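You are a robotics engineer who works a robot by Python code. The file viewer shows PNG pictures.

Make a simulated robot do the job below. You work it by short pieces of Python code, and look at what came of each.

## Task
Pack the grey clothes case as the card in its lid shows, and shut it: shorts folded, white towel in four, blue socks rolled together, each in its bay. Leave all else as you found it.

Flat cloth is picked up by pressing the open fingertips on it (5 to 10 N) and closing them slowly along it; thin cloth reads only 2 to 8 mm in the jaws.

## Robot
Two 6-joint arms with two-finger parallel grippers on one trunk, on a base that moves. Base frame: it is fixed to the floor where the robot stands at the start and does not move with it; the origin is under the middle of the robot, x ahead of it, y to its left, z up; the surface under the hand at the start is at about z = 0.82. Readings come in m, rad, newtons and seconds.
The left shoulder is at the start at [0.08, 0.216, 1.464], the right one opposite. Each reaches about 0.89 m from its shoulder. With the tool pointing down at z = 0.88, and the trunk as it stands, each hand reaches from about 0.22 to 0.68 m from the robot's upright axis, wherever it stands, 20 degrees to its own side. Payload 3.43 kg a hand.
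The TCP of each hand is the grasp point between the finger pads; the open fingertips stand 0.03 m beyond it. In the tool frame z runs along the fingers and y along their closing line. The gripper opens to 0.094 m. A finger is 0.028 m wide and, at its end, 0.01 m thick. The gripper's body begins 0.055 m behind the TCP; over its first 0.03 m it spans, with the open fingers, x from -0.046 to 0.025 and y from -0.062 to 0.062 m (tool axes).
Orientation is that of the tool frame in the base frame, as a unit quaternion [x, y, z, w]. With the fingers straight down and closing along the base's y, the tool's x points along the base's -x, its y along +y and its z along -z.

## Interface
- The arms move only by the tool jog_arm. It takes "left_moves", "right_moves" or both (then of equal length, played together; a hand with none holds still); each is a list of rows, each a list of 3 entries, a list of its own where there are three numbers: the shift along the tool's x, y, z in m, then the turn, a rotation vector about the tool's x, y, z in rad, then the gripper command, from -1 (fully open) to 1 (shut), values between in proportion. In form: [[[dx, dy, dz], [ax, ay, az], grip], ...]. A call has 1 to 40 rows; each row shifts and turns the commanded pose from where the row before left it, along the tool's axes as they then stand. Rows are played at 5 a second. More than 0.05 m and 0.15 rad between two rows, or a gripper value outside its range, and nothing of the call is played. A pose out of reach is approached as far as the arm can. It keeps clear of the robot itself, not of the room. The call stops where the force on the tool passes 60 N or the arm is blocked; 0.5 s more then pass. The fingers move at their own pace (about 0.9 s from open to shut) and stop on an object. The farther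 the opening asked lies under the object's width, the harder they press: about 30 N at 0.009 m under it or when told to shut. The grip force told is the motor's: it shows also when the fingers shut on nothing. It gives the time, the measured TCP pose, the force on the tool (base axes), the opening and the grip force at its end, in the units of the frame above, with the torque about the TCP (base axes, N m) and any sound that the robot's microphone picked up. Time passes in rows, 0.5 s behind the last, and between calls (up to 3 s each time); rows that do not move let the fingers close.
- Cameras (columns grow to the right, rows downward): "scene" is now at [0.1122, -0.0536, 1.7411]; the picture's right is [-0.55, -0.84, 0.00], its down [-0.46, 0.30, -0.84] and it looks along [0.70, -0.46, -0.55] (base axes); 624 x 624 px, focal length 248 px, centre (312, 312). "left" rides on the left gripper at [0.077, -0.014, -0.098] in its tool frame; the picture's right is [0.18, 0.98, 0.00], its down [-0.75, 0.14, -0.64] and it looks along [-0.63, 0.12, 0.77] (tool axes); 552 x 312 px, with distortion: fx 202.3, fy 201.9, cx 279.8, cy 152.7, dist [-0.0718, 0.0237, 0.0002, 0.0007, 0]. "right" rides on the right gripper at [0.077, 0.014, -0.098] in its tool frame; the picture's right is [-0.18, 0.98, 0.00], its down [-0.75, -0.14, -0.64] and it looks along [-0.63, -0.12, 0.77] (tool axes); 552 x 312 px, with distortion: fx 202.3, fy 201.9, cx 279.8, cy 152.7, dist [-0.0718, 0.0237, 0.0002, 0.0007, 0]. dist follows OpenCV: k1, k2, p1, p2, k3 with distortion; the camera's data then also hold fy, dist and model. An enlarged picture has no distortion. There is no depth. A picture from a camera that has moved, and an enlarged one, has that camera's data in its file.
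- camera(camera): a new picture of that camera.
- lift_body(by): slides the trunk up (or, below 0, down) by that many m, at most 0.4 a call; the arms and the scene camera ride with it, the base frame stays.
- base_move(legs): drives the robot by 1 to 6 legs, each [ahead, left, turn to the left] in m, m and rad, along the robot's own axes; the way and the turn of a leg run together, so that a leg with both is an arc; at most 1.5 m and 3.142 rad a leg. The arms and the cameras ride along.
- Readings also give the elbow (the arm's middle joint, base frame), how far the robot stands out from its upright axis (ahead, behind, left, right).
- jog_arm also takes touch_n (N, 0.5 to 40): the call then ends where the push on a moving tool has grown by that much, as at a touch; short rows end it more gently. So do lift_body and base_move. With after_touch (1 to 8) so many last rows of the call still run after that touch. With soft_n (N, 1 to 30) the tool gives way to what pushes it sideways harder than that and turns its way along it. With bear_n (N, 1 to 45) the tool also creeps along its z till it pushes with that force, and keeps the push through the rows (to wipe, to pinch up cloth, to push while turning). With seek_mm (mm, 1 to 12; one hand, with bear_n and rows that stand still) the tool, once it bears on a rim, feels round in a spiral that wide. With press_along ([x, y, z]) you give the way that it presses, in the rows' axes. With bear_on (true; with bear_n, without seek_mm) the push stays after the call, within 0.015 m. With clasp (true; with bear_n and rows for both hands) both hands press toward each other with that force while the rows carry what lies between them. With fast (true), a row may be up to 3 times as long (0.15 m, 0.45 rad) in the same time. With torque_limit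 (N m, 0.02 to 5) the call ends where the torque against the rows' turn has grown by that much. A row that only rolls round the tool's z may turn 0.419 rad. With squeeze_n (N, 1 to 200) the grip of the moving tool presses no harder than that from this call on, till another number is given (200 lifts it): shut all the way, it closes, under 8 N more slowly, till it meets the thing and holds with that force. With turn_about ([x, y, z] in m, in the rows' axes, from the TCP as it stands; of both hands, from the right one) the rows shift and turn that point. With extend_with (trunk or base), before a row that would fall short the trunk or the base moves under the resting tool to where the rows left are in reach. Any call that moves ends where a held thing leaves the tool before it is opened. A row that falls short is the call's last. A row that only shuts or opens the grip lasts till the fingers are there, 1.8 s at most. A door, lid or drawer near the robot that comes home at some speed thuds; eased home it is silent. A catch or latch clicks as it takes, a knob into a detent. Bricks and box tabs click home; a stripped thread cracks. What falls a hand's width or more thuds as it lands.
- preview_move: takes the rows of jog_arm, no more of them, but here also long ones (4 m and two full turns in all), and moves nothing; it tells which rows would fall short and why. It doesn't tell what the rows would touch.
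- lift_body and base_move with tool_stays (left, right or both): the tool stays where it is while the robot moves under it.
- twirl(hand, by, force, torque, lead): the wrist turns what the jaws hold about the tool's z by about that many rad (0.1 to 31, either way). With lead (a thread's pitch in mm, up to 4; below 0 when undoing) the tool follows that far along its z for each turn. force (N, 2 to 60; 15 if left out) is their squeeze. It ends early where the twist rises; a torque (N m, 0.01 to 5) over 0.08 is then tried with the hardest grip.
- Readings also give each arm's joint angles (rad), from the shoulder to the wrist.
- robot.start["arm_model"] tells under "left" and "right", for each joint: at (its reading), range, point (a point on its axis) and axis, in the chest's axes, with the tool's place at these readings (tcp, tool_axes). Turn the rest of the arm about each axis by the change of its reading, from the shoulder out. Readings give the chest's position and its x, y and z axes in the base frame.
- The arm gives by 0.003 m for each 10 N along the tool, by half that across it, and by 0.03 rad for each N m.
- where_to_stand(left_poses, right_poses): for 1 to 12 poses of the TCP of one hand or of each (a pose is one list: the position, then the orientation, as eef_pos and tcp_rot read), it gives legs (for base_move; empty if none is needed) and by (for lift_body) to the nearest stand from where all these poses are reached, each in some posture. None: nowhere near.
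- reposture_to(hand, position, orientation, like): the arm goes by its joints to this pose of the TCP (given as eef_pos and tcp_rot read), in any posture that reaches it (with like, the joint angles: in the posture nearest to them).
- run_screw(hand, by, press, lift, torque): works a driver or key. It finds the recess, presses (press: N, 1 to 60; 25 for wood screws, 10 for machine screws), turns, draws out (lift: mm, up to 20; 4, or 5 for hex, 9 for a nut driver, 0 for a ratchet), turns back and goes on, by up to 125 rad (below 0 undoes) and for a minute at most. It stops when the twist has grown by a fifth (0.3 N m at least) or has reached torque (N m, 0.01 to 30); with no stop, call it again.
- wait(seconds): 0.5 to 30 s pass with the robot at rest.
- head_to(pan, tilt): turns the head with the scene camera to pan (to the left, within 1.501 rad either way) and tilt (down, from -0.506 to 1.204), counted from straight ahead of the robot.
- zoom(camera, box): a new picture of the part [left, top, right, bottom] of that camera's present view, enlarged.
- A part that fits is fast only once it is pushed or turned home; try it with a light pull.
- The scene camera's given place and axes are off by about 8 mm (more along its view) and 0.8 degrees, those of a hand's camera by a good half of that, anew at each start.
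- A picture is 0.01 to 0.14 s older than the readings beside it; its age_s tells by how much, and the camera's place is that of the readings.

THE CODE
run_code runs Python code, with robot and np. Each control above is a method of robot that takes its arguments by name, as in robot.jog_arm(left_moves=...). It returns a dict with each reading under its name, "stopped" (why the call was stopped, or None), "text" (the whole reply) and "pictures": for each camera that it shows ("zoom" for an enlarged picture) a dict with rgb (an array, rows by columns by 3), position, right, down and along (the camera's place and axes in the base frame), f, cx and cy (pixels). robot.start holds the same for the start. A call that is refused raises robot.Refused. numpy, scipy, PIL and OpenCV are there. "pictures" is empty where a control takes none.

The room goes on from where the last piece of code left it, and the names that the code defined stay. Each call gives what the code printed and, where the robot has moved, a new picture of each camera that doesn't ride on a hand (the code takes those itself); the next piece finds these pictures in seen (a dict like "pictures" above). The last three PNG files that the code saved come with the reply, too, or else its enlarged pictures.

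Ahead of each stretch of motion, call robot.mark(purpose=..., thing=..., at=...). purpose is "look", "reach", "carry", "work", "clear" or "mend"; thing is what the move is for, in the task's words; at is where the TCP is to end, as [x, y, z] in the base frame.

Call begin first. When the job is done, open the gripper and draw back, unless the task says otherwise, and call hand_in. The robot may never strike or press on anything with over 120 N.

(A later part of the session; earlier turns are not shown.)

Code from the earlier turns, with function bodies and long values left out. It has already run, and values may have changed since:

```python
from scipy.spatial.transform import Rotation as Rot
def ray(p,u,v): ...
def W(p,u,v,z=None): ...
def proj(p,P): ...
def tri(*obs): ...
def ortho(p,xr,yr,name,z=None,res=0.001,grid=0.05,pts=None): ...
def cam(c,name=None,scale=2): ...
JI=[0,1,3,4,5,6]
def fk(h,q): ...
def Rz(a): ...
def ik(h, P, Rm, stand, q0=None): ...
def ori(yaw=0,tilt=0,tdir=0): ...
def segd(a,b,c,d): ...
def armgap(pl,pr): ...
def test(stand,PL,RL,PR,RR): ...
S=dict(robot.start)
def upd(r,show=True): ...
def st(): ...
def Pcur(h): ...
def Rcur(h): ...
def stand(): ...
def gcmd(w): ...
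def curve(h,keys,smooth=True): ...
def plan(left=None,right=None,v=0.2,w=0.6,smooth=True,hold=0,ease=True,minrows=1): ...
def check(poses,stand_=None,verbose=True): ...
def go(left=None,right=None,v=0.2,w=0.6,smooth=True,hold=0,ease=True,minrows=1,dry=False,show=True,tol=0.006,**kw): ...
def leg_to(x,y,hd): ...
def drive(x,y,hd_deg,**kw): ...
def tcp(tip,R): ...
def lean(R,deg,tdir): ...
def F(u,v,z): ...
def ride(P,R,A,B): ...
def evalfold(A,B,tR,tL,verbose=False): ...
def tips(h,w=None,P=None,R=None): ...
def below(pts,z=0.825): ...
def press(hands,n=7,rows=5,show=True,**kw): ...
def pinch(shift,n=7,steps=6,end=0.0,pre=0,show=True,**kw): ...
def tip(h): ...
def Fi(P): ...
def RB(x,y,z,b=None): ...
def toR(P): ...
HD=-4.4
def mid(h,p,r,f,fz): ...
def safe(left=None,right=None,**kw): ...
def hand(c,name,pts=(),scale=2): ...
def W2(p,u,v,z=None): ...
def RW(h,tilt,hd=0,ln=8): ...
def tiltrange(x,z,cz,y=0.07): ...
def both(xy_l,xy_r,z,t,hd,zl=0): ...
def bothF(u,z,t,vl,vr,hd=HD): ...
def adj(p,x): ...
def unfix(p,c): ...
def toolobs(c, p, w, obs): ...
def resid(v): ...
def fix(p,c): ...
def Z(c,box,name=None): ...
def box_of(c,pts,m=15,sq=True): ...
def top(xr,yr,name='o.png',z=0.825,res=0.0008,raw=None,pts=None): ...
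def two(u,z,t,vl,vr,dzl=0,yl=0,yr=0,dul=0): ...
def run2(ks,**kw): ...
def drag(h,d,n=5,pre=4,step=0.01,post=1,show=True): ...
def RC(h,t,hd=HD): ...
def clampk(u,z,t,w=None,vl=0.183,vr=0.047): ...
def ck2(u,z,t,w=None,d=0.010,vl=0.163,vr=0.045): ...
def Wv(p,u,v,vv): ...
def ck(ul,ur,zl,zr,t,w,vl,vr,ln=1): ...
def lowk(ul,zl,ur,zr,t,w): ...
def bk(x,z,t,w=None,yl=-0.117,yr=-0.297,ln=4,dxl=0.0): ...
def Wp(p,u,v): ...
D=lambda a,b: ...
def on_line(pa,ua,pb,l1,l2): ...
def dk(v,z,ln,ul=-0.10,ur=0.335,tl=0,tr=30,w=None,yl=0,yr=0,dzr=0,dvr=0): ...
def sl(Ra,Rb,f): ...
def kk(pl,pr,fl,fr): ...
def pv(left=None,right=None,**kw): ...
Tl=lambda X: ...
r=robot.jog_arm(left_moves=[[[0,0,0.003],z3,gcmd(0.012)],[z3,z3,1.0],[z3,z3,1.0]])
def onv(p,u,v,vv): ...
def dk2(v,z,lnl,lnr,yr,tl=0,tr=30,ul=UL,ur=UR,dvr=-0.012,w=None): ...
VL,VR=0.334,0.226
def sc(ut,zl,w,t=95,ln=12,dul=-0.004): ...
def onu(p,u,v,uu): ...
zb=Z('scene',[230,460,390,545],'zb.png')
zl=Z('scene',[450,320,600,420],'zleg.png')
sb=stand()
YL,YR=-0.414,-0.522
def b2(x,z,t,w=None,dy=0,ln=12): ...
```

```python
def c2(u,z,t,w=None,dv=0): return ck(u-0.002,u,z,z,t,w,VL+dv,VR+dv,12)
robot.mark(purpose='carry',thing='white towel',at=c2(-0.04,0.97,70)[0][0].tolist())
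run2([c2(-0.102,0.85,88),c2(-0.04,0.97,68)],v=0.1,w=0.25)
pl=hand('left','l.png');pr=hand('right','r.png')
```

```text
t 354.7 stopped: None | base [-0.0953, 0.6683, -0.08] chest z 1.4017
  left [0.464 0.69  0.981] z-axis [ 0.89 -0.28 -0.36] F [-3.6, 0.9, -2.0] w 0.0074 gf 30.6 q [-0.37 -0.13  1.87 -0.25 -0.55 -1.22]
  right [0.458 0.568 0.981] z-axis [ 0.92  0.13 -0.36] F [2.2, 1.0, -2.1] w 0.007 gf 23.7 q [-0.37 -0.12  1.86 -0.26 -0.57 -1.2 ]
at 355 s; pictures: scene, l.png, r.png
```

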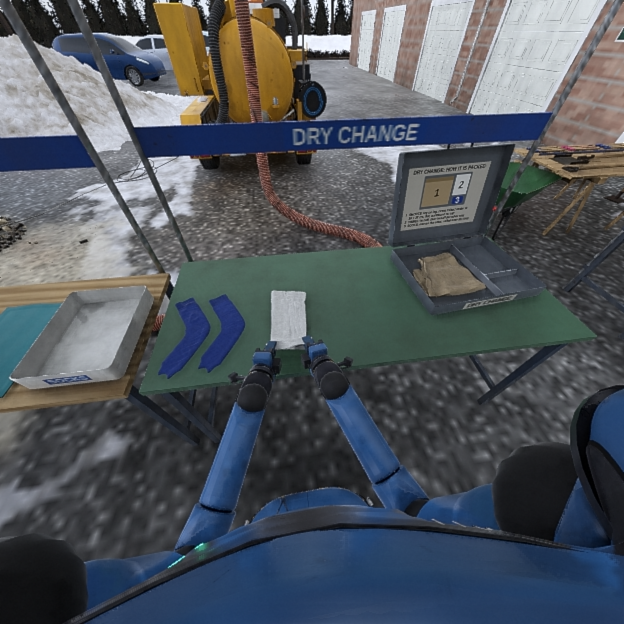

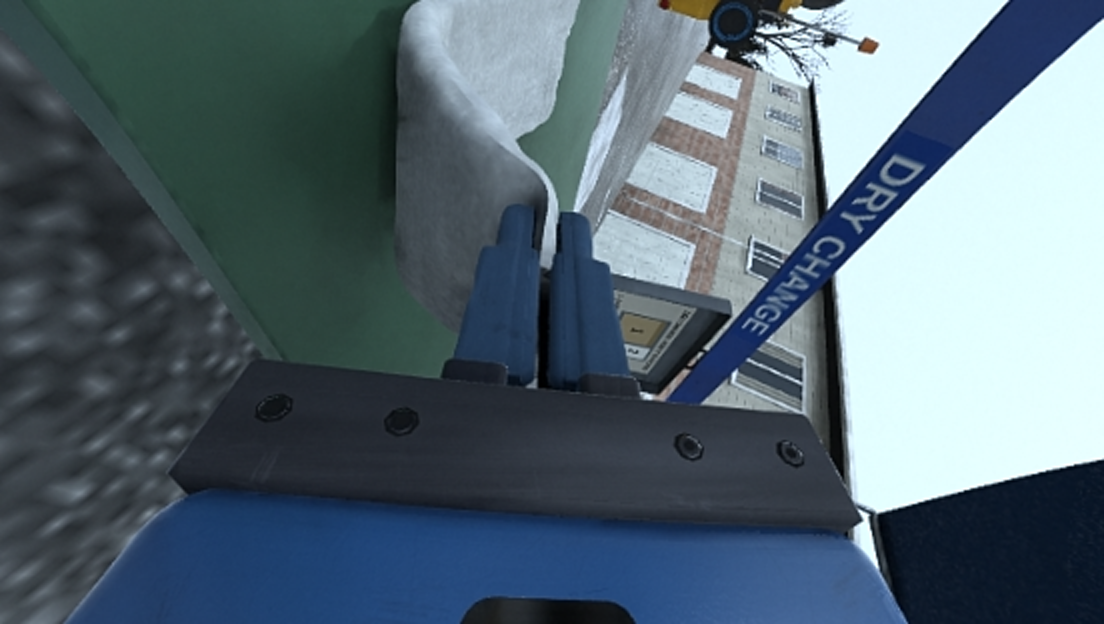

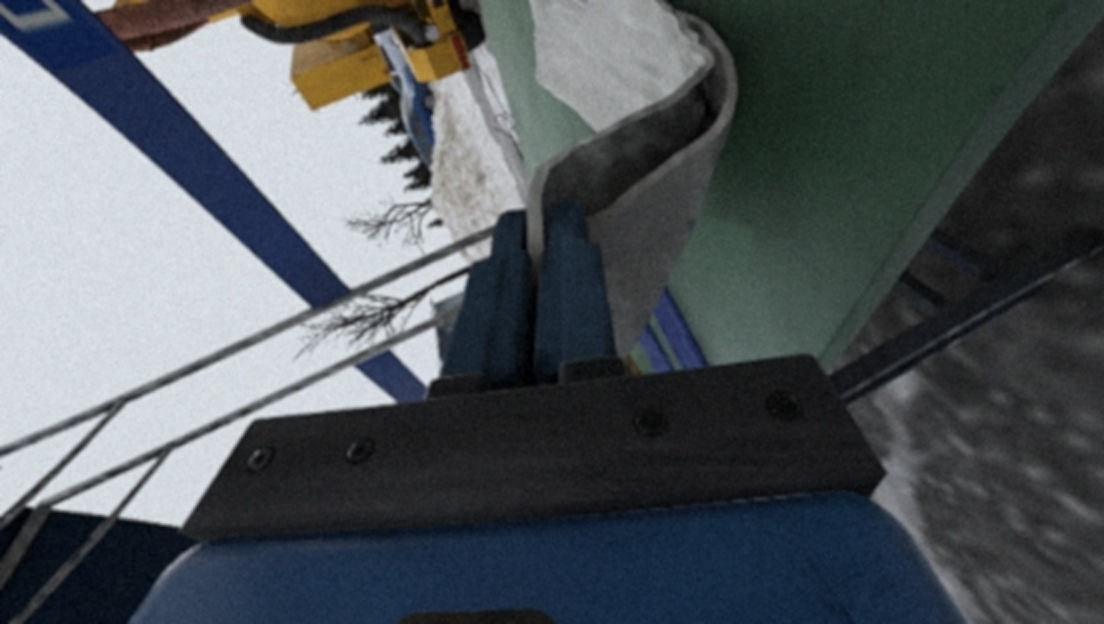

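```python
zr=Z('right',[235,50,375,170],'zr.png');zs=Z('scene',[262,322,322,372],'zs.png');za=Z('left',[180,60,320,190],'zl.png')
```

```text
at 355 s; pictures: zr.png, zs.png, zl.png
```

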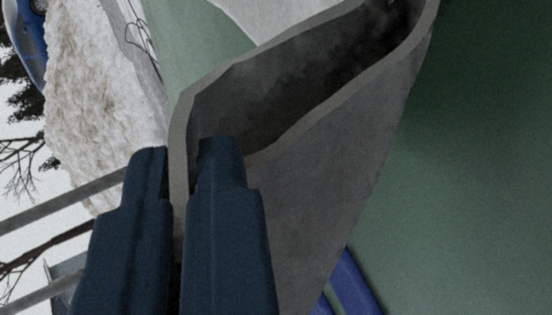

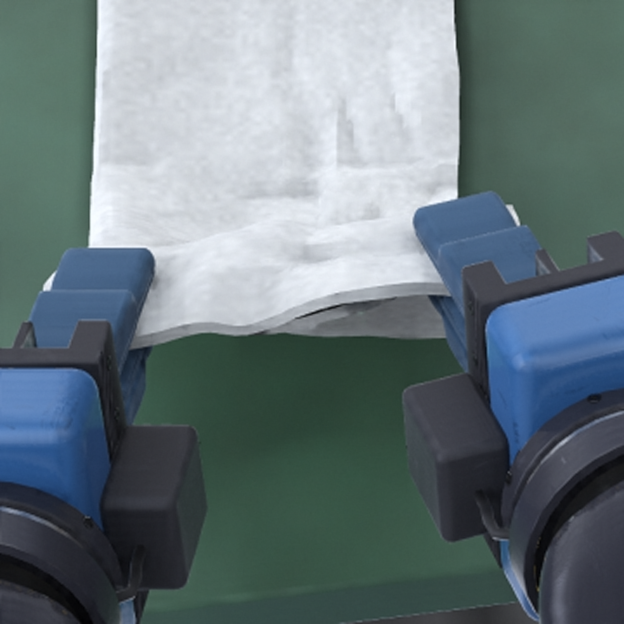

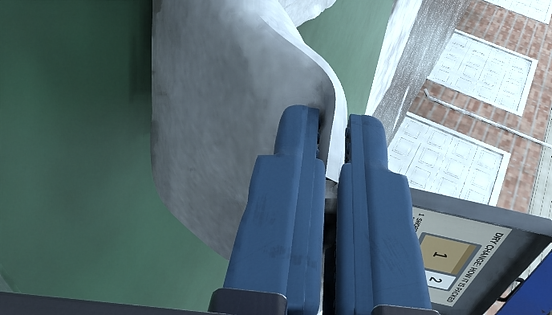

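```python
B2=(0.16,-0.23,np.radians(-10),1.40)
kl,kr=b2(0.755,1.385,78)
A=stand()
def rk(k): 
    P,R=ride(k[0],k[1],B2,A);return (P,R,None)
ks=[c2(0.05,1.12,68),c2(0.07,1.29,74,dv=-0.03),(rk(kl),rk(kr))]
print(Fi(ks[-1][0][0]),Fi(ks[-1][1][0]))
robot.mark(purpose='carry',thing='white towel',at=ks[-1][0][0].tolist())
run2(ks,v=0.14,w=0.4)
pl=hand('left','l.png');pr=hand('right','r.png')
```

```text
[-0.038  0.197  1.391] [-0.017  0.079  1.391]
t 359.6 stopped: None | base [-0.0953, 0.6683, -0.08] chest z 1.4017
  left [0.487 0.544 1.391] z-axis [ 0.97 -0.11 -0.21] F [-1.6, 1.1, 1.1] w 0.0074 gf 30.2 q [-0.75  0.72  2.03 -0.69 -1.48 -1.27]
  right [0.497 0.426 1.391] z-axis [ 0.93  0.29 -0.2 ] F [3.7, 1.5, -0.6] w 0.007 gf 23.8 q [ 0.17  0.63  2.3   0.54 -1.6  -1.64]
at 360 s; pictures: scene, l.png, r.png
```

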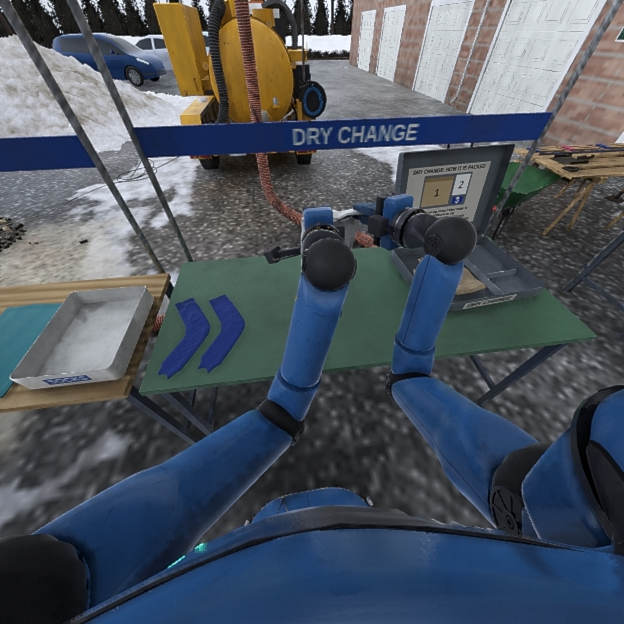

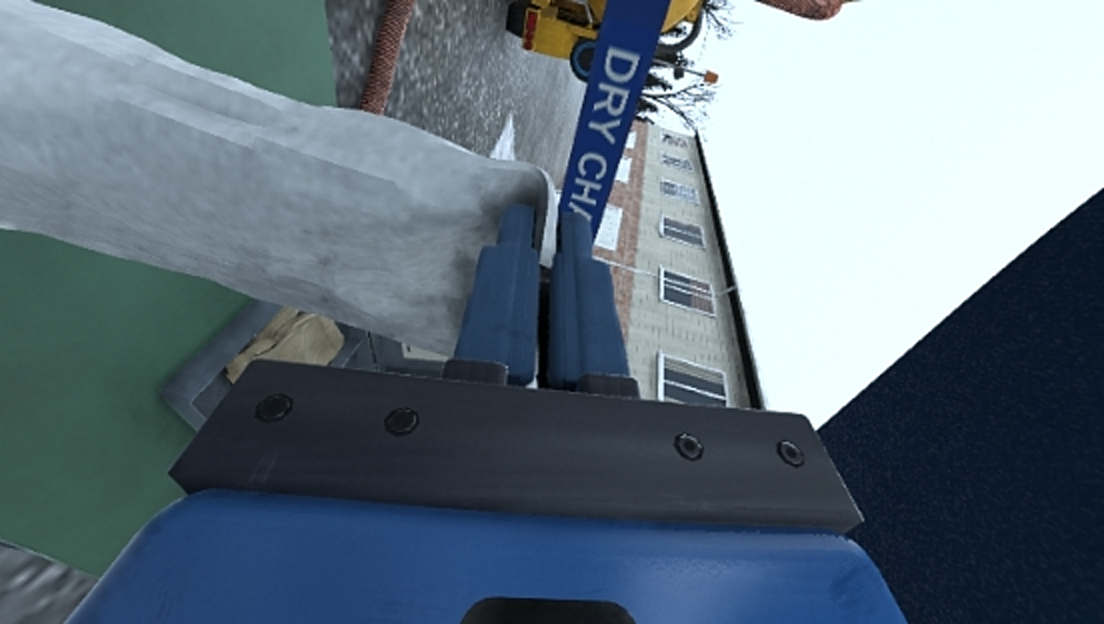

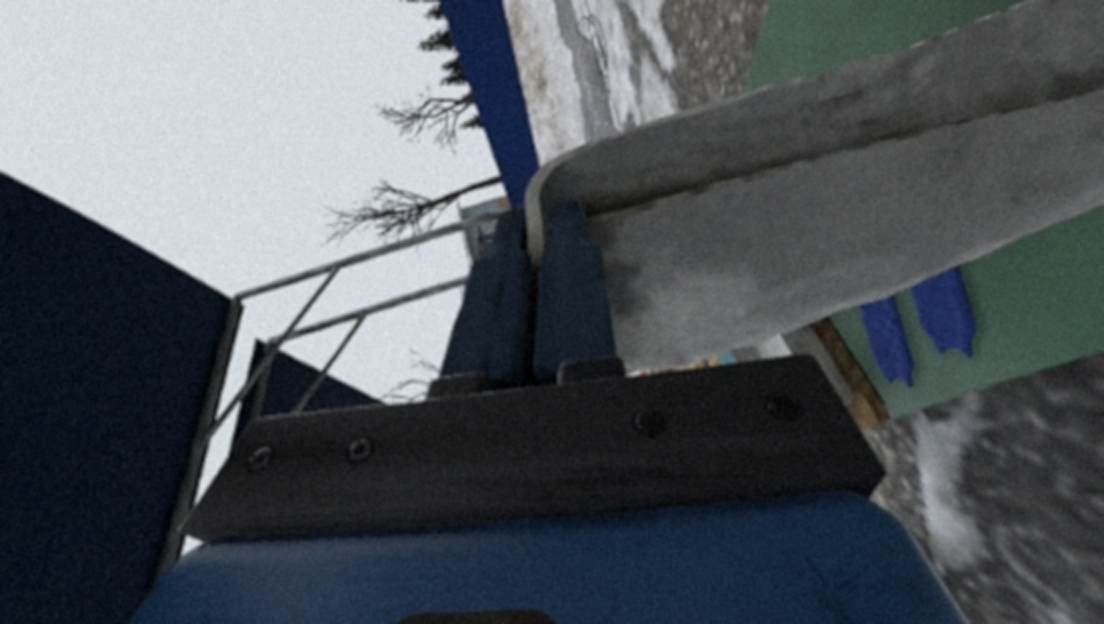

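```python
robot.mark(purpose='carry',thing='white towel',at=kl[0].tolist())
drive(B2[0],B2[1],-10)
print(tip('left'),tip('right'))
pl=hand('left','l.png');pr=hand('right','r.png')
```

```text
t 365.6 stopped: None | base [0.1666, -0.2236, -0.17] chest z 1.4017
  left [ 0.733 -0.404  1.39 ] z-axis [ 0.96 -0.21 -0.21] F [-2.1, 0.5, 0.1] w 0.0074 gf 30.1 q [-0.75  0.72  2.03 -0.69 -1.48 -1.27]
  right [ 0.731 -0.523  1.39 ] z-axis [ 0.96  0.2  -0.2 ] F [3.3, 2.4, -0.9] w 0.007 gf 24.0 q [ 0.17  0.63  2.3   0.54 -1.6  -1.64]
[ 0.762 -0.411  1.384] [ 0.759 -0.517  1.384]
at 366 s; pictures: scene, l.png, r.png
```

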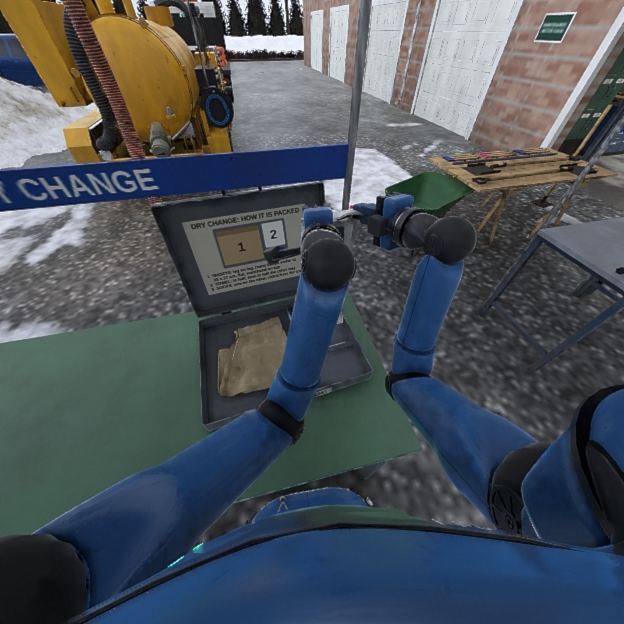

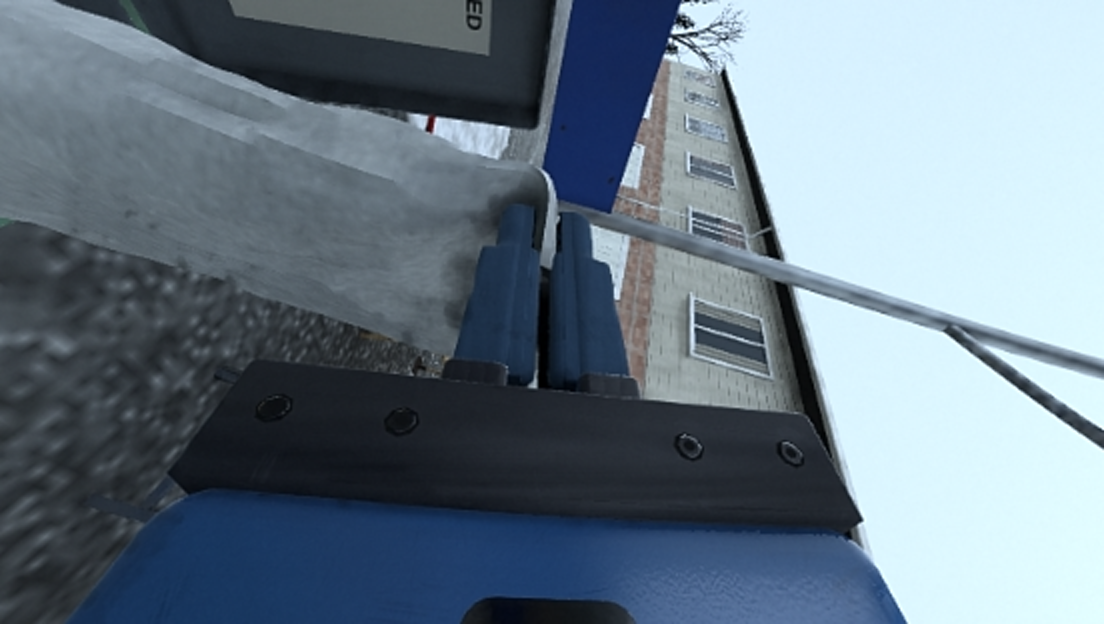

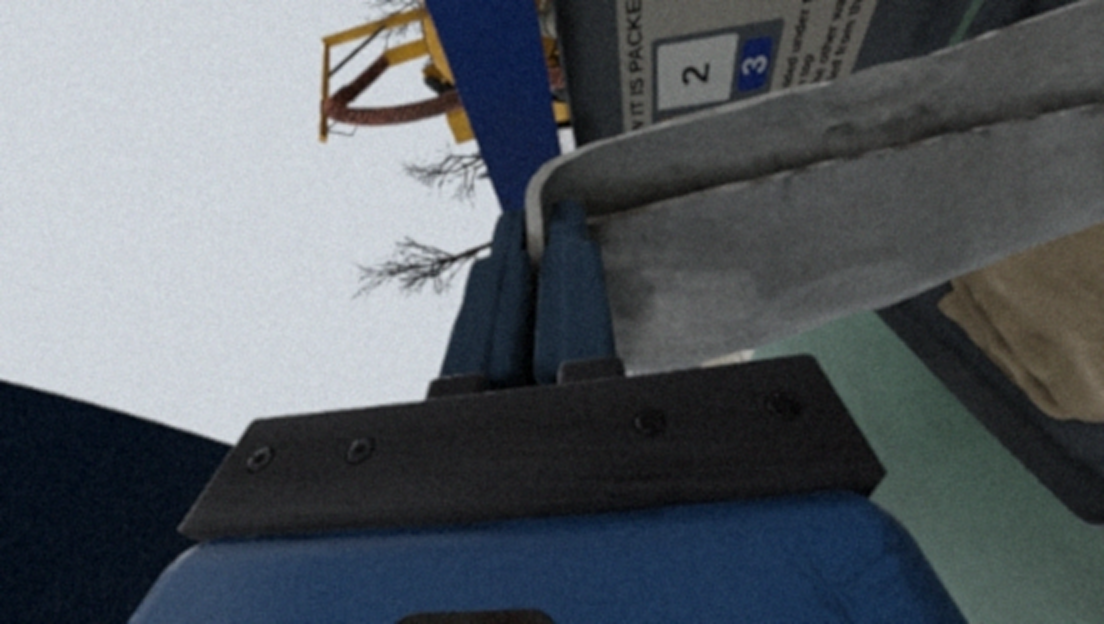

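```python
k=b2(0.768,1.32,60)
go([k[0]],[k[1]],v=0.08,w=0.3,dry=True)
robot.mark(purpose='carry',thing='white towel',at=k[0][0].tolist())
run2([k],v=0.06,w=0.2)
pl=hand('left','l.png');pr=hand('right','r.png')
```

```text
left rows 6 max err 0.000 at 2 min elbow z 1.15 max dq 0.05 end q [-0.7   0.76  1.94 -0.55 -1.71 -1.19]
right rows 6 max err 0.000 at 6 min elbow z 1.13 max dq 0.05 end q [ 0.15  0.67  2.18  0.51 -1.83 -1.61]
min arm gap 0.12 at 0
every row is in reach
t 371.0 stopped: None | base [0.1666, -0.2235, -0.17] chest z 1.4017
  left [ 0.742 -0.406  1.335] z-axis [ 0.85 -0.21 -0.49] F [-0.9, -0.5, 0.1] w 0.0074 gf 29.9 q [-0.7   0.76  1.94 -0.55 -1.71 -1.2 ]
  right [ 0.742 -0.526  1.336] z-axis [ 0.85  0.2  -0.49] F [3.1, 0.5, 1.7] w 0.007 gf 23.5 q [ 0.15  0.67  2.18  0.5  -1.83 -1.61]
at 372 s; pictures: scene, l.png, r.png
```

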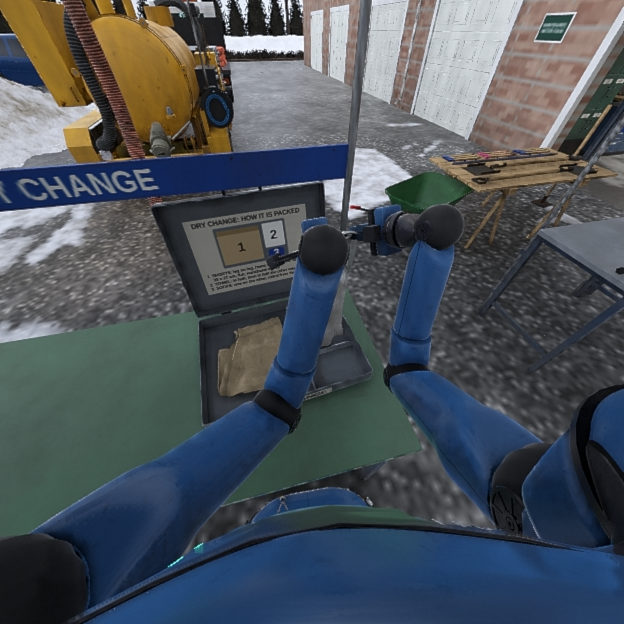

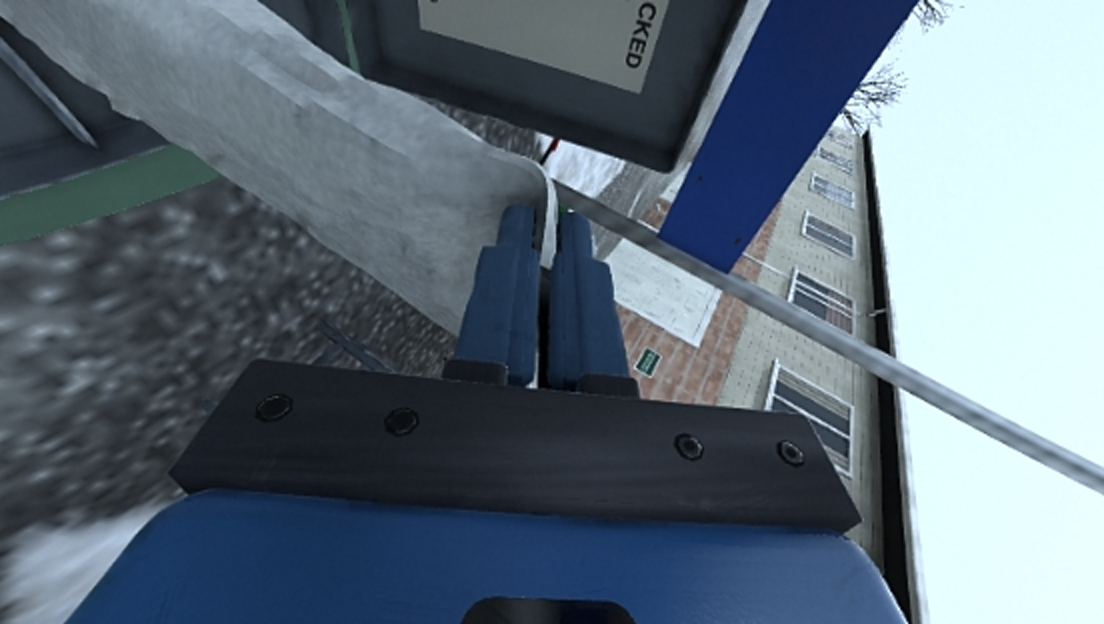

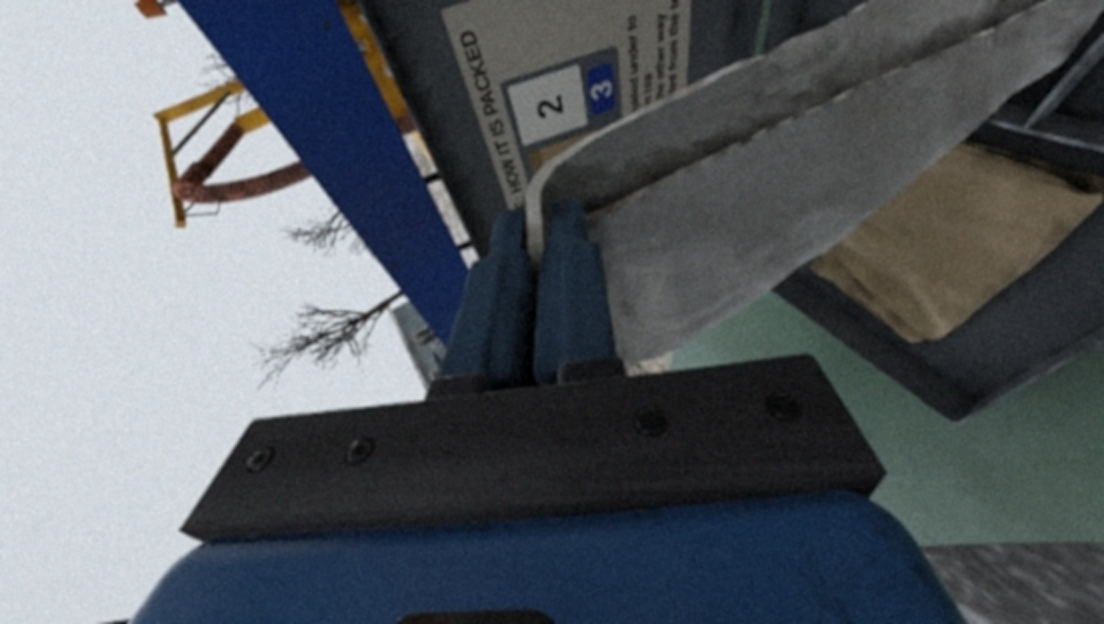

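```python
zs=Z('scene',[305,300,375,370],'zs.png');za=Z('left',[0,0,150,85],'zl.png');zr=Z('right',[402,0,552,85],'zr.png')
```

```text
at 372 s; pictures: zs.png, zl.png, zr.png
```

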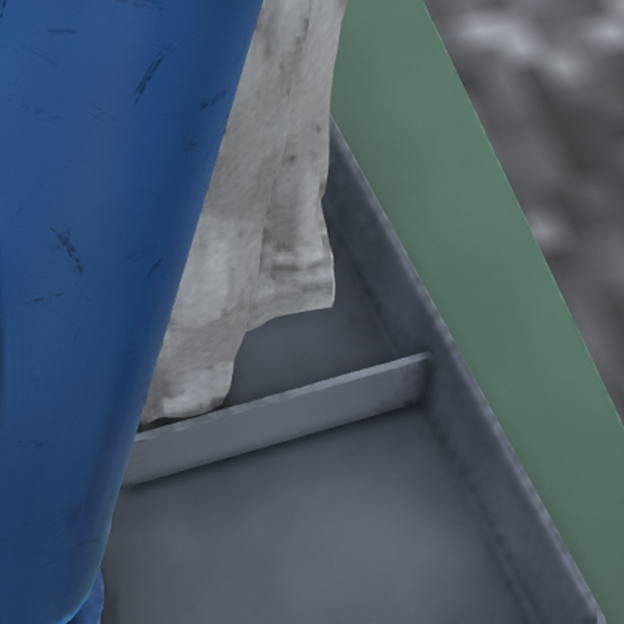

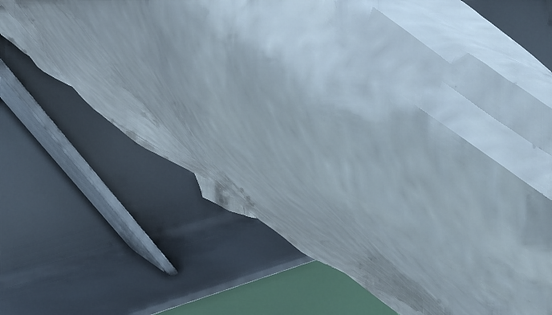

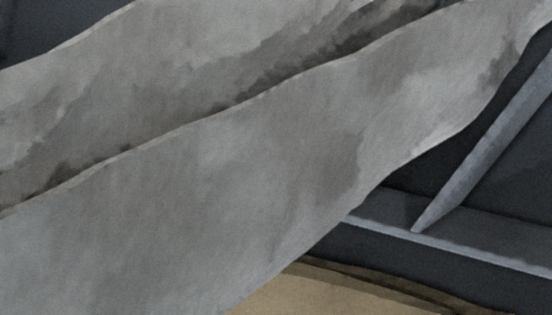

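```python
X,e=tri((zs,333,306),(za,203,197));print('outer corner',X.round(3),e)
X,e=tri((zs,430,353),(za,177,272));print('divider end',X.round(3),e)
print('under corner',[W(zs,226,403,z).round(3) for z in(0.85,0.87,0.89)],'left cam',[W(za,5,38,z).round(3) for z in(0.85,0.87,0.89)],[W(za,70,86,z).round(3) for z in(0.87,0.9,0.95)])
print('fold corner',[W(zr,463,130,z).round(3) for z in(0.85,0.87,0.89)],[W(zr,500,85,z).round(3) for z in(0.85,0.87,0.89)],[W(zr,545,28,z).round(3) for z in(0.85,0.87,0.89)])
print('bottom edge s',[W(zs,145,420,z).round(3) for z in(0.85,0.87,0.89)])
print('div',W(zr,416,231,0.855).round(3),W(zs,140,437,0.855).round(3))
```

```text
outer corner [ 0.77  -0.533  0.884] [0.002430950447262016, 0.002430950447261894]
divider end [ 0.745 -0.569  0.868] [0.0028039997091878588, 0.0028039997091879056]
under corner [array([ 0.758, -0.479,  0.85 ]), array([ 0.746, -0.474,  0.87 ]), array([ 0.733, -0.468,  0.89 ])] left cam [array([ 0.755, -0.479,  0.85 ]), array([ 0.751, -0.472,  0.87 ]), array([ 0.748, -0.465,  0.89 ])] [array([ 0.759, -0.49 ,  0.87 ]), array([ 0.753, -0.48 ,  0.9  ]), array([ 0.744, -0.461,  0.95 ])]
fold corner [array([ 0.76 , -0.411,  0.85 ]), array([ 0.757, -0.419,  0.87 ]), array([ 0.753, -0.427,  0.89 ])] [array([ 0.759, -0.43 ,  0.85 ]), array([ 0.756, -0.437,  0.87 ]), array([ 0.752, -0.444,  0.89 ])] [array([ 0.759, -0.451,  0.85 ]), array([ 0.755, -0.457,  0.87 ]), array([ 0.752, -0.463,  0.89 ])]
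bottom edge s [array([ 0.761, -0.443,  0.85 ]), array([ 0.748, -0.438,  0.87 ]), array([ 0.736, -0.434,  0.89 ])]
div [ 0.749 -0.369  0.855] [ 0.75  -0.437  0.855]
at 372 s; pictures: none, as the robot has not moved
```

```python
def onx(p,u,v,xx):
    o,d=ray(p,u,v);return o+d*(xx-o[0])/d[0]
print('L cam',pl['position'],'R cam',pr['position'],'scene',zs['position'])
for uv in[(258,0),(310,42),(370,85),(450,115),(530,163)]:
    print('L fold sil',uv,[onx(pl,uv[0]/2,uv[1]/2,x).round(3).tolist() for x in(0.76,0.78,0.80)])
for uv in[(0,10),(100,92),(215,175),(330,250),(440,325)]:
    print('L open sil',uv,[onx(pl,uv[0]/2,uv[1]/2,x).round(3).tolist() for x in(0.76,0.78)])
for uv in[(875,0),(760,55),(650,105)]:
    print('R outer edge',uv,[onx(pr,uv[0]/2,uv[1]/2,x).round(3).tolist() for x in(0.77,0.79)])
for uv in[(1050,0),(900,68),(750,132),(620,200)]:
    print('R under edge',uv,[onx(pr,uv[0]/2,uv[1]/2,x).round(3).tolist() for x in(0.755,0.775)])
for uv in[(1000,105),(880,210),(780,285),(670,352)]:
    print('R fold sil',uv,[onx(pr,uv[0]/2,uv[1]/2,x).round(3).tolist() for x in(0.755,0.775)])
```

```text
L cam [ 0.671 -0.309  1.367] R cam [ 0.667 -0.615  1.359] scene [ 0.266 -0.249  1.651]
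L fold sil (258, 0) [[0.76, -0.368, 1.197], [0.78, -0.381, 1.159], [0.8, -0.394, 1.121]]
L fold sil (310, 42) [[0.76, -0.374, 1.222], [0.78, -0.388, 1.189], [0.8, -0.402, 1.157]]
L fold sil (370, 85) [[0.76, -0.378, 1.25], [0.78, -0.394, 1.224], [0.8, -0.409, 1.197]]
L fold sil (450, 115) [[0.76, -0.374, 1.285], [0.78, -0.389, 1.267], [0.8, -0.404, 1.248]]
L fold sil (530, 163) [[0.76, -0.377, 1.315], [0.78, -0.392, 1.304], [0.8, -0.407, 1.292]]
L open sil (0, 10) [[0.76, -0.477, 0.851], [0.78, -0.515, 0.735]]
L open sil (100, 92) [[0.76, -0.502, 0.929], [0.78, -0.545, 0.831]]
L open sil (215, 175) [[0.76, -0.508, 1.063], [0.78, -0.553, 0.995]]
L open sil (330, 250) [[0.76, -0.501, 1.184], [0.78, -0.544, 1.143]]
L open sil (440, 325) [[0.76, -0.501, 1.272], [0.78, -0.543, 1.251]]
R outer edge (875, 0) [[0.77, -0.545, 1.152], [0.79, -0.531, 1.112]]
R outer edge (760, 55) [[0.77, -0.546, 1.22], [0.79, -0.532, 1.193]]
R outer edge (650, 105) [[0.77, -0.547, 1.273], [0.79, -0.534, 1.256]]
R under edge (1050, 0) [[0.755, -0.502, 1.003], [0.775, -0.477, 0.922]]
R under edge (900, 68) [[0.755, -0.517, 1.139], [0.775, -0.495, 1.089]]
R under edge (750, 132) [[0.755, -0.528, 1.238], [0.775, -0.509, 1.211]]
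R under edge (620, 200) [[0.755, -0.531, 1.298], [0.775, -0.511, 1.284]]
R fold sil (1000, 105) [[0.755, -0.426, 0.951], [0.775, -0.382, 0.859]]
R fold sil (880, 210) [[0.755, -0.394, 1.069], [0.775, -0.344, 1.003]]
R fold sil (780, 285) [[0.755, -0.391, 1.174], [0.775, -0.34, 1.132]]
R fold sil (670, 352) [[0.755, -0.406, 1.271], [0.775, -0.358, 1.251]]
at 372 s; pictures: none, as the robot has not moved
```

```python
DY=-0.006
ks=[b2(0.781,1.298,60,dy=DY),b2(0.808,1.258,60,dy=DY),b2(0.955,1.092,62,dy=DY)]
robot.mark(purpose='work',thing='white towel',at=ks[-1][0][0].tolist())
run2(ks,v=0.09,w=0.3)
pl=hand('left','l.png');pr=hand('right','r.png');zs=Z('scene',[285,280,375,370],'zs.png')
```

```text
t 376.7 stopped: None | base [0.1666, -0.2235, -0.17] chest z 1.4017
  left [ 0.93  -0.414  1.105] z-axis [ 0.87 -0.21 -0.45] F [-2.8, 1.8, 0.9] w 0.0074 gf 30.4 q [-0.46  0.73  1.1  -0.49 -0.82 -0.92]
  right [ 0.928 -0.534  1.106] z-axis [ 0.86  0.21 -0.46] F [1.6, 1.2, -1.2] w 0.007 gf 23.7 q [ 0.06  0.64  1.26  0.52 -0.93 -2.03]
at 377 s; pictures: scene, l.png, r.png, zs.png
```

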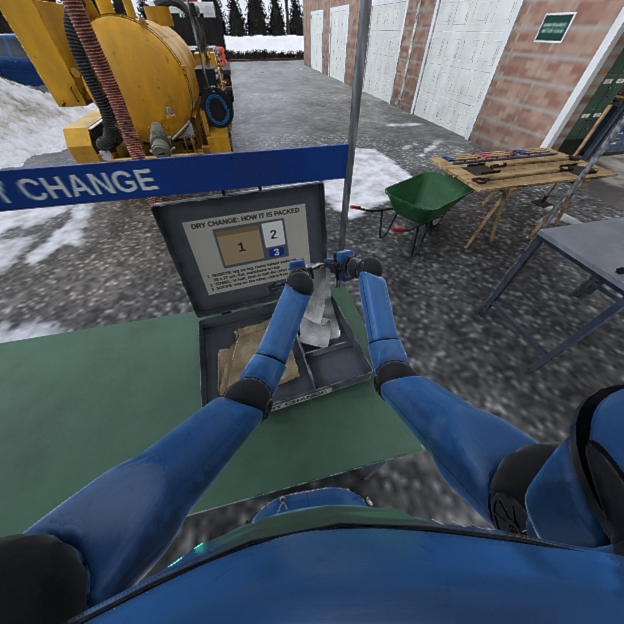

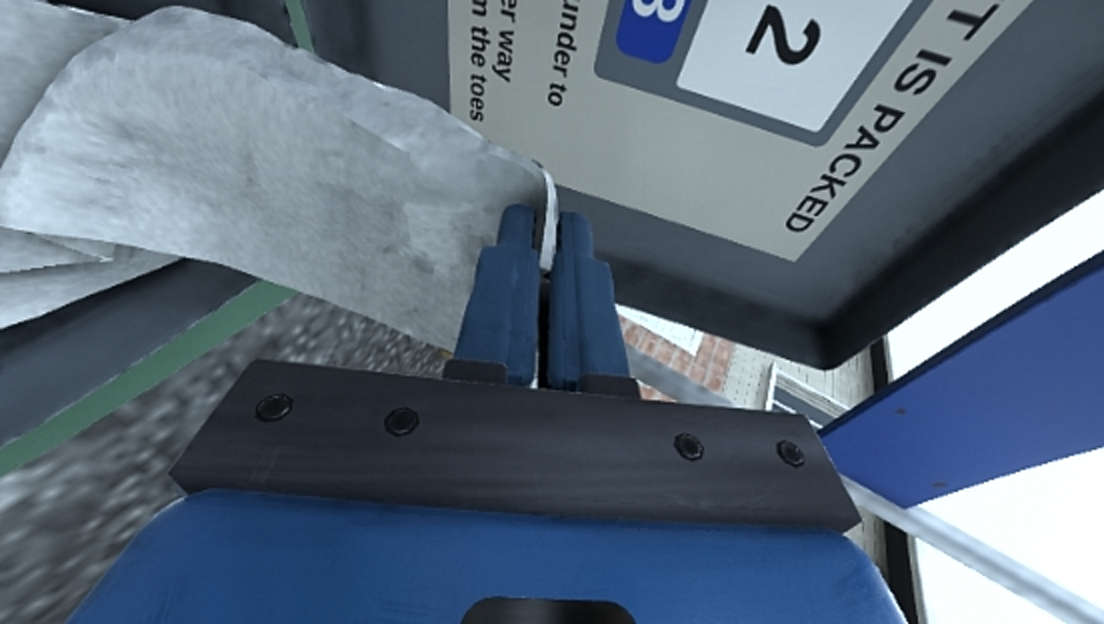

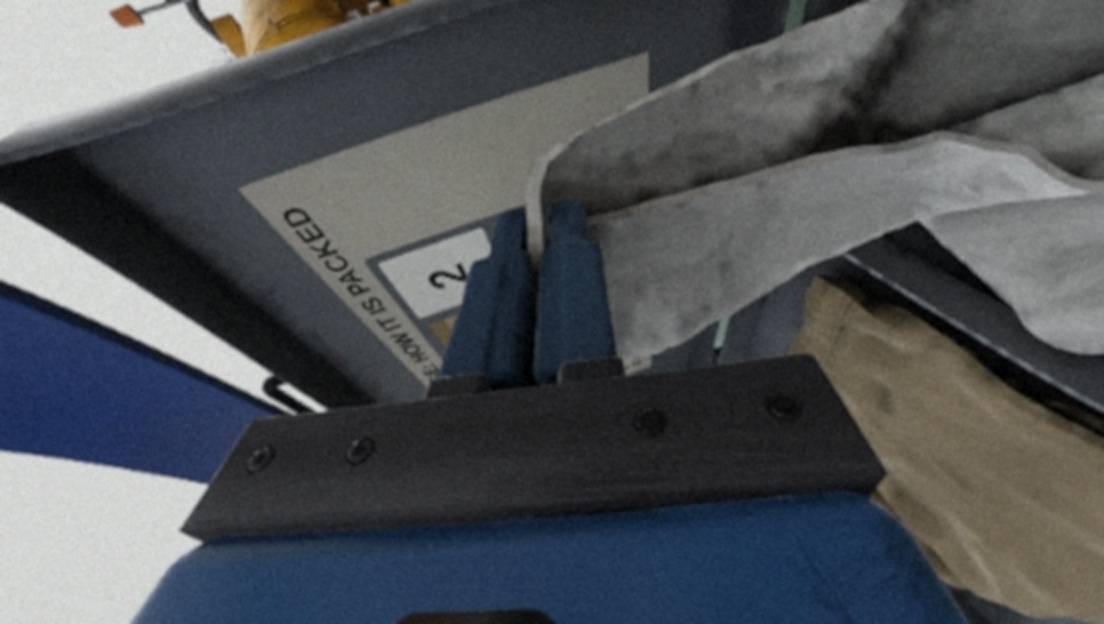

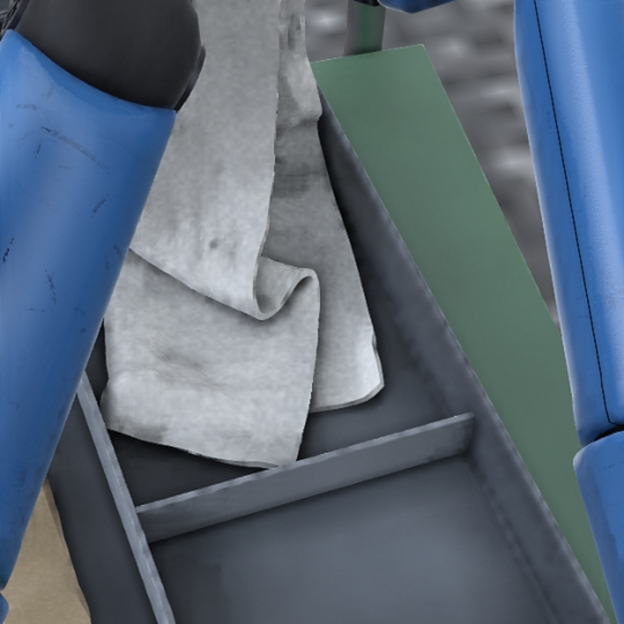

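```python
ortho(zs,(0.70,1.06),(-0.61,-0.33),'o.png',z=0.834,res=0.0005)
for nm,uv,z in[('inner corner',(297,462),0.845),('outer corner',(383,385),0.83),('fold corner',(102,425),0.84),('pleat',(318,275),0.86),('inner edge',(262,258),0.85),('outer edge',(345,225),0.83)]:
    print(nm,W(zs,*uv,z).round(3))
```

```text
inner corner [ 0.758 -0.469  0.845]
outer corner [ 0.802 -0.54   0.83 ]
fold corner [ 0.819 -0.374  0.84 ]
pleat [ 0.869 -0.523  0.86 ]
inner edge [ 0.9   -0.499  0.85 ]
outer edge [ 0.925 -0.565  0.83 ]
at 377 s; pictures: o.png
```

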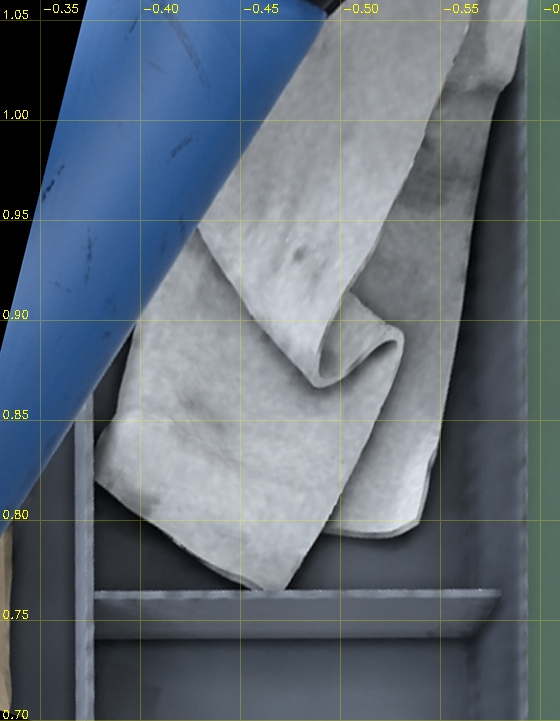

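```python
zs2=Z('scene',[292,245,352,305],'zs.png');zr=Z('right',[245,70,345,190],'zr.png')
```

```text
at 377 s; pictures: zs.png, zr.png
```

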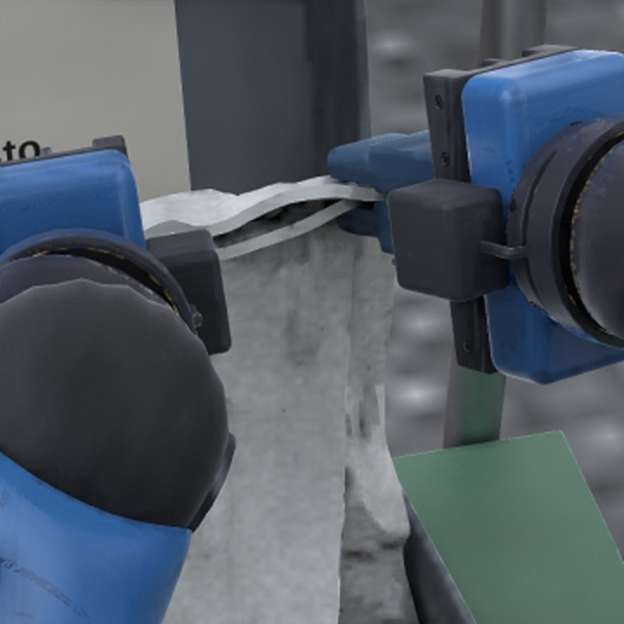

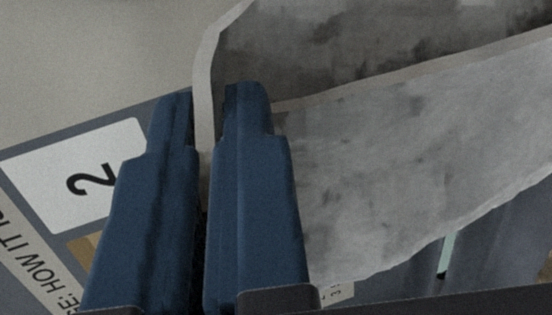

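```python
hd=np.degrees(stand()[2]);SP=0.054
def r2(x,z,t,w=None,y=0.0,yaw=0.0):
    hd=np.degrees(stand()[2])+yaw;a=RW('left',t,hd,12);c=RW('right',t,hd,12);n=np.array([-np.sin(np.radians(hd)),np.cos(np.radians(hd)),0])
    m=RB(x,y,z);return (tcp(m+SP*n,a),a,w),(tcp(m-SP*n,c),c,w)
ks=[b2(0.90,1.20,62,dy=DY),b2(0.85,1.33,68,dy=0),r2(0.74,1.395,72,y=-0.04,yaw=3)]
robot.mark(purpose='mend',thing='white towel',at=ks[-1][0][0].tolist())
run2(ks,v=0.13,w=0.4)
VC=-0.12
b=F(-0.60,VC+0.02,0);print(b)
drive(b[0],b[1],HD)
print(Fi(tip('left')),Fi(tip('right')))
```

```text
t 381.7 stopped: None | base [0.1666, -0.2235, -0.17] chest z 1.4017
  left [ 0.869 -0.324  1.404] z-axis [ 0.9  -0.31 -0.31] F [-0.4, 0.4, -2.1] w 0.0074 gf 29.8 q [-0.36  0.86  1.84 -0.19 -1.45 -1.42]
  right [ 0.853 -0.444  1.403] z-axis [ 0.95  0.1  -0.3 ] F [0.1, 0.9, -1.2] w 0.007 gf 24.2 q [-0.14  0.83  1.91  0.13 -1.48 -1.55]
[-0.098  0.291  0.   ]
t 386.2 stopped: None | base [-0.101, 0.2883, -0.077] chest z 1.4017
  left [0.607 0.256 1.404] z-axis [ 0.93 -0.23 -0.3 ] F [-3.6, 1.8, 0.4] w 0.0074 gf 30.5 q [-0.36  0.86  1.84 -0.19 -1.45 -1.42]
  right [0.603 0.135 1.404] z-axis [ 0.94  0.19 -0.3 ] F [2.4, -0.1, -1.0] w 0.007 gf 23.8 q [-0.14  0.83  1.91  0.13 -1.48 -1.55]
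[ 0.134 -0.086  1.395] [ 0.138 -0.194  1.395]
at 386 s; pictures: scene
```

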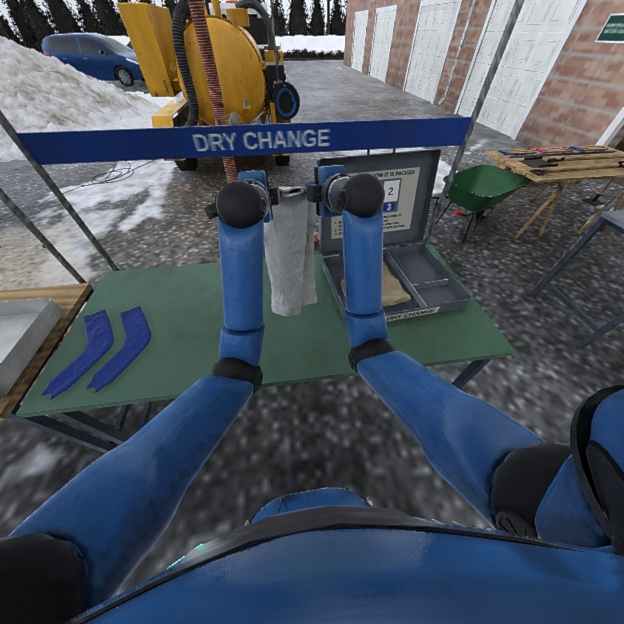

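```python
st()
zs=Z('scene',[225,175,365,325],'zs.png')
pr=hand('right','r.png')
```

```text
t 386.2 stopped: None | base [-0.101, 0.2883, -0.077] chest z 1.4017
  left [0.607 0.256 1.404] z-axis [ 0.93 -0.23 -0.3 ] F [-3.6, 1.8, 0.4] w 0.0074 gf 30.5 q [-0.36  0.86  1.84 -0.19 -1.45 -1.42]
  right [0.603 0.135 1.404] z-axis [ 0.94  0.19 -0.3 ] F [2.4, -0.1, -1.0] w 0.007 gf 23.8 q [-0.14  0.83  1.91  0.13 -1.48 -1.55]
at 389 s; pictures: zs.png, r.png
```

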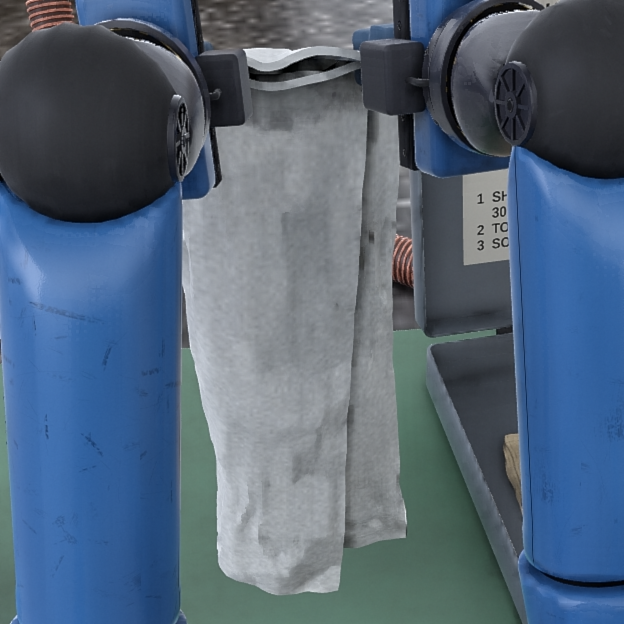

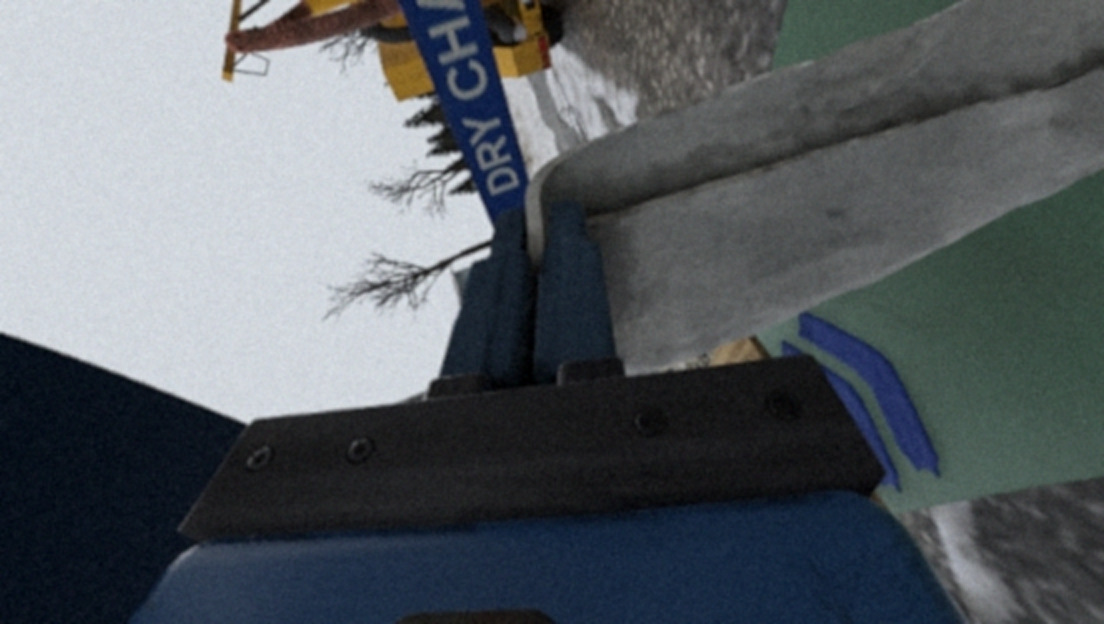

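```python
for nm,uvs,uu in[('inner',[(368,112),(358,280),(347,430),(340,591)],0.135),('outer',[(398,112),(392,280),(398,430),(406,537)],0.16),('fold',[(183,230),(195,360),(216,450),(219,562)],0.145)]:
    print(nm,[onu(zs,*uv,uu).round(3).tolist() for uv in uvs])
for nm,a,b_,uvs in[('inner',(700,185),(1100,66),[(358,280),(350,380)]),('outer',(700,100),(960,0),[(392,250),(393,300)])]:
    print(nm,[Fi(on_line(zs,uv,pr,(a[0]/2,a[1]/2),(b_[0]/2,b_[1]/2))).round(3).tolist() for uv in uvs])
```

```text
inner [[0.135, -0.191, 1.358], [0.135, -0.182, 1.24], [0.135, -0.17, 1.102], [0.135, -0.158, 0.904]]
outer [[0.16, -0.214, 1.346], [0.16, -0.211, 1.221], [0.16, -0.216, 1.075], [0.16, -0.224, 0.942]]
fold [[0.145, -0.066, 1.283], [0.145, -0.059, 1.177], [0.145, -0.064, 1.086], [0.145, -0.05, 0.952]]
inner [[0.137, -0.183, 1.238], [0.136, -0.174, 1.152]]
outer [[0.163, -0.211, 1.244], [0.163, -0.212, 1.202]]
at 389 s; pictures: none, as the robot has not moved
```

```python
VM=-0.135
def c3(u,z,t,w=None,roll=0,yaw=0,vm=None,sp=0.054):
    vm=VM if vm is None else vm
    m=F(u,vm,z);hd=HD+yaw;a=np.radians(hd);fw=np.array([np.cos(a),np.sin(a),0]);n=np.array([-np.sin(a),np.cos(a),0])
    D=Rot.from_rotvec(fw*np.radians(roll)).as_matrix()  # roll>0: left hand higher
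    A_=D@RW('left',t,hd,12);C_=D@RW('right',t,hd,12)
    return (tcp(m+D@n*sp,A_),A_,w),(tcp(m-D@n*sp,C_),C_,w)
k=c3(0.235,1.345,58,roll=14)
go([k[0]],[k[1]],v=0.08,w=0.3,dry=True)
robot.mark(purpose='mend',thing='white towel',at=k[0][0].tolist())
run2([k],v=0.07,w=0.25)
```

```text
left rows 9 max err 0.000 at 8 min elbow z 1.19 max dq 0.09 end q [-0.3   1.14  1.24 -0.18 -1.41 -1.58]
right rows 9 max err 0.000 at 0 min elbow z 1.19 max dq 0.07 end q [-0.1   0.98  1.41  0.26 -1.31 -1.37]
min arm gap 0.12 at 5
every row is in reach
t 391.5 stopped: None | base [-0.1009, 0.2882, -0.077] chest z 1.4017
  left [0.712 0.248 1.374] z-axis [ 0.82 -0.14 -0.55] F [-2.2, -0.3, 0.3] w 0.0074 gf 29.7 q [-0.31  1.14  1.23 -0.19 -1.4  -1.57]
  right [0.702 0.131 1.345] z-axis [ 0.85  0.27 -0.45] F [1.5, 0.5, -1.4] w 0.007 gf 23.6 q [-0.09  0.98  1.41  0.26 -1.31 -1.37]
at 392 s; pictures: scene
```

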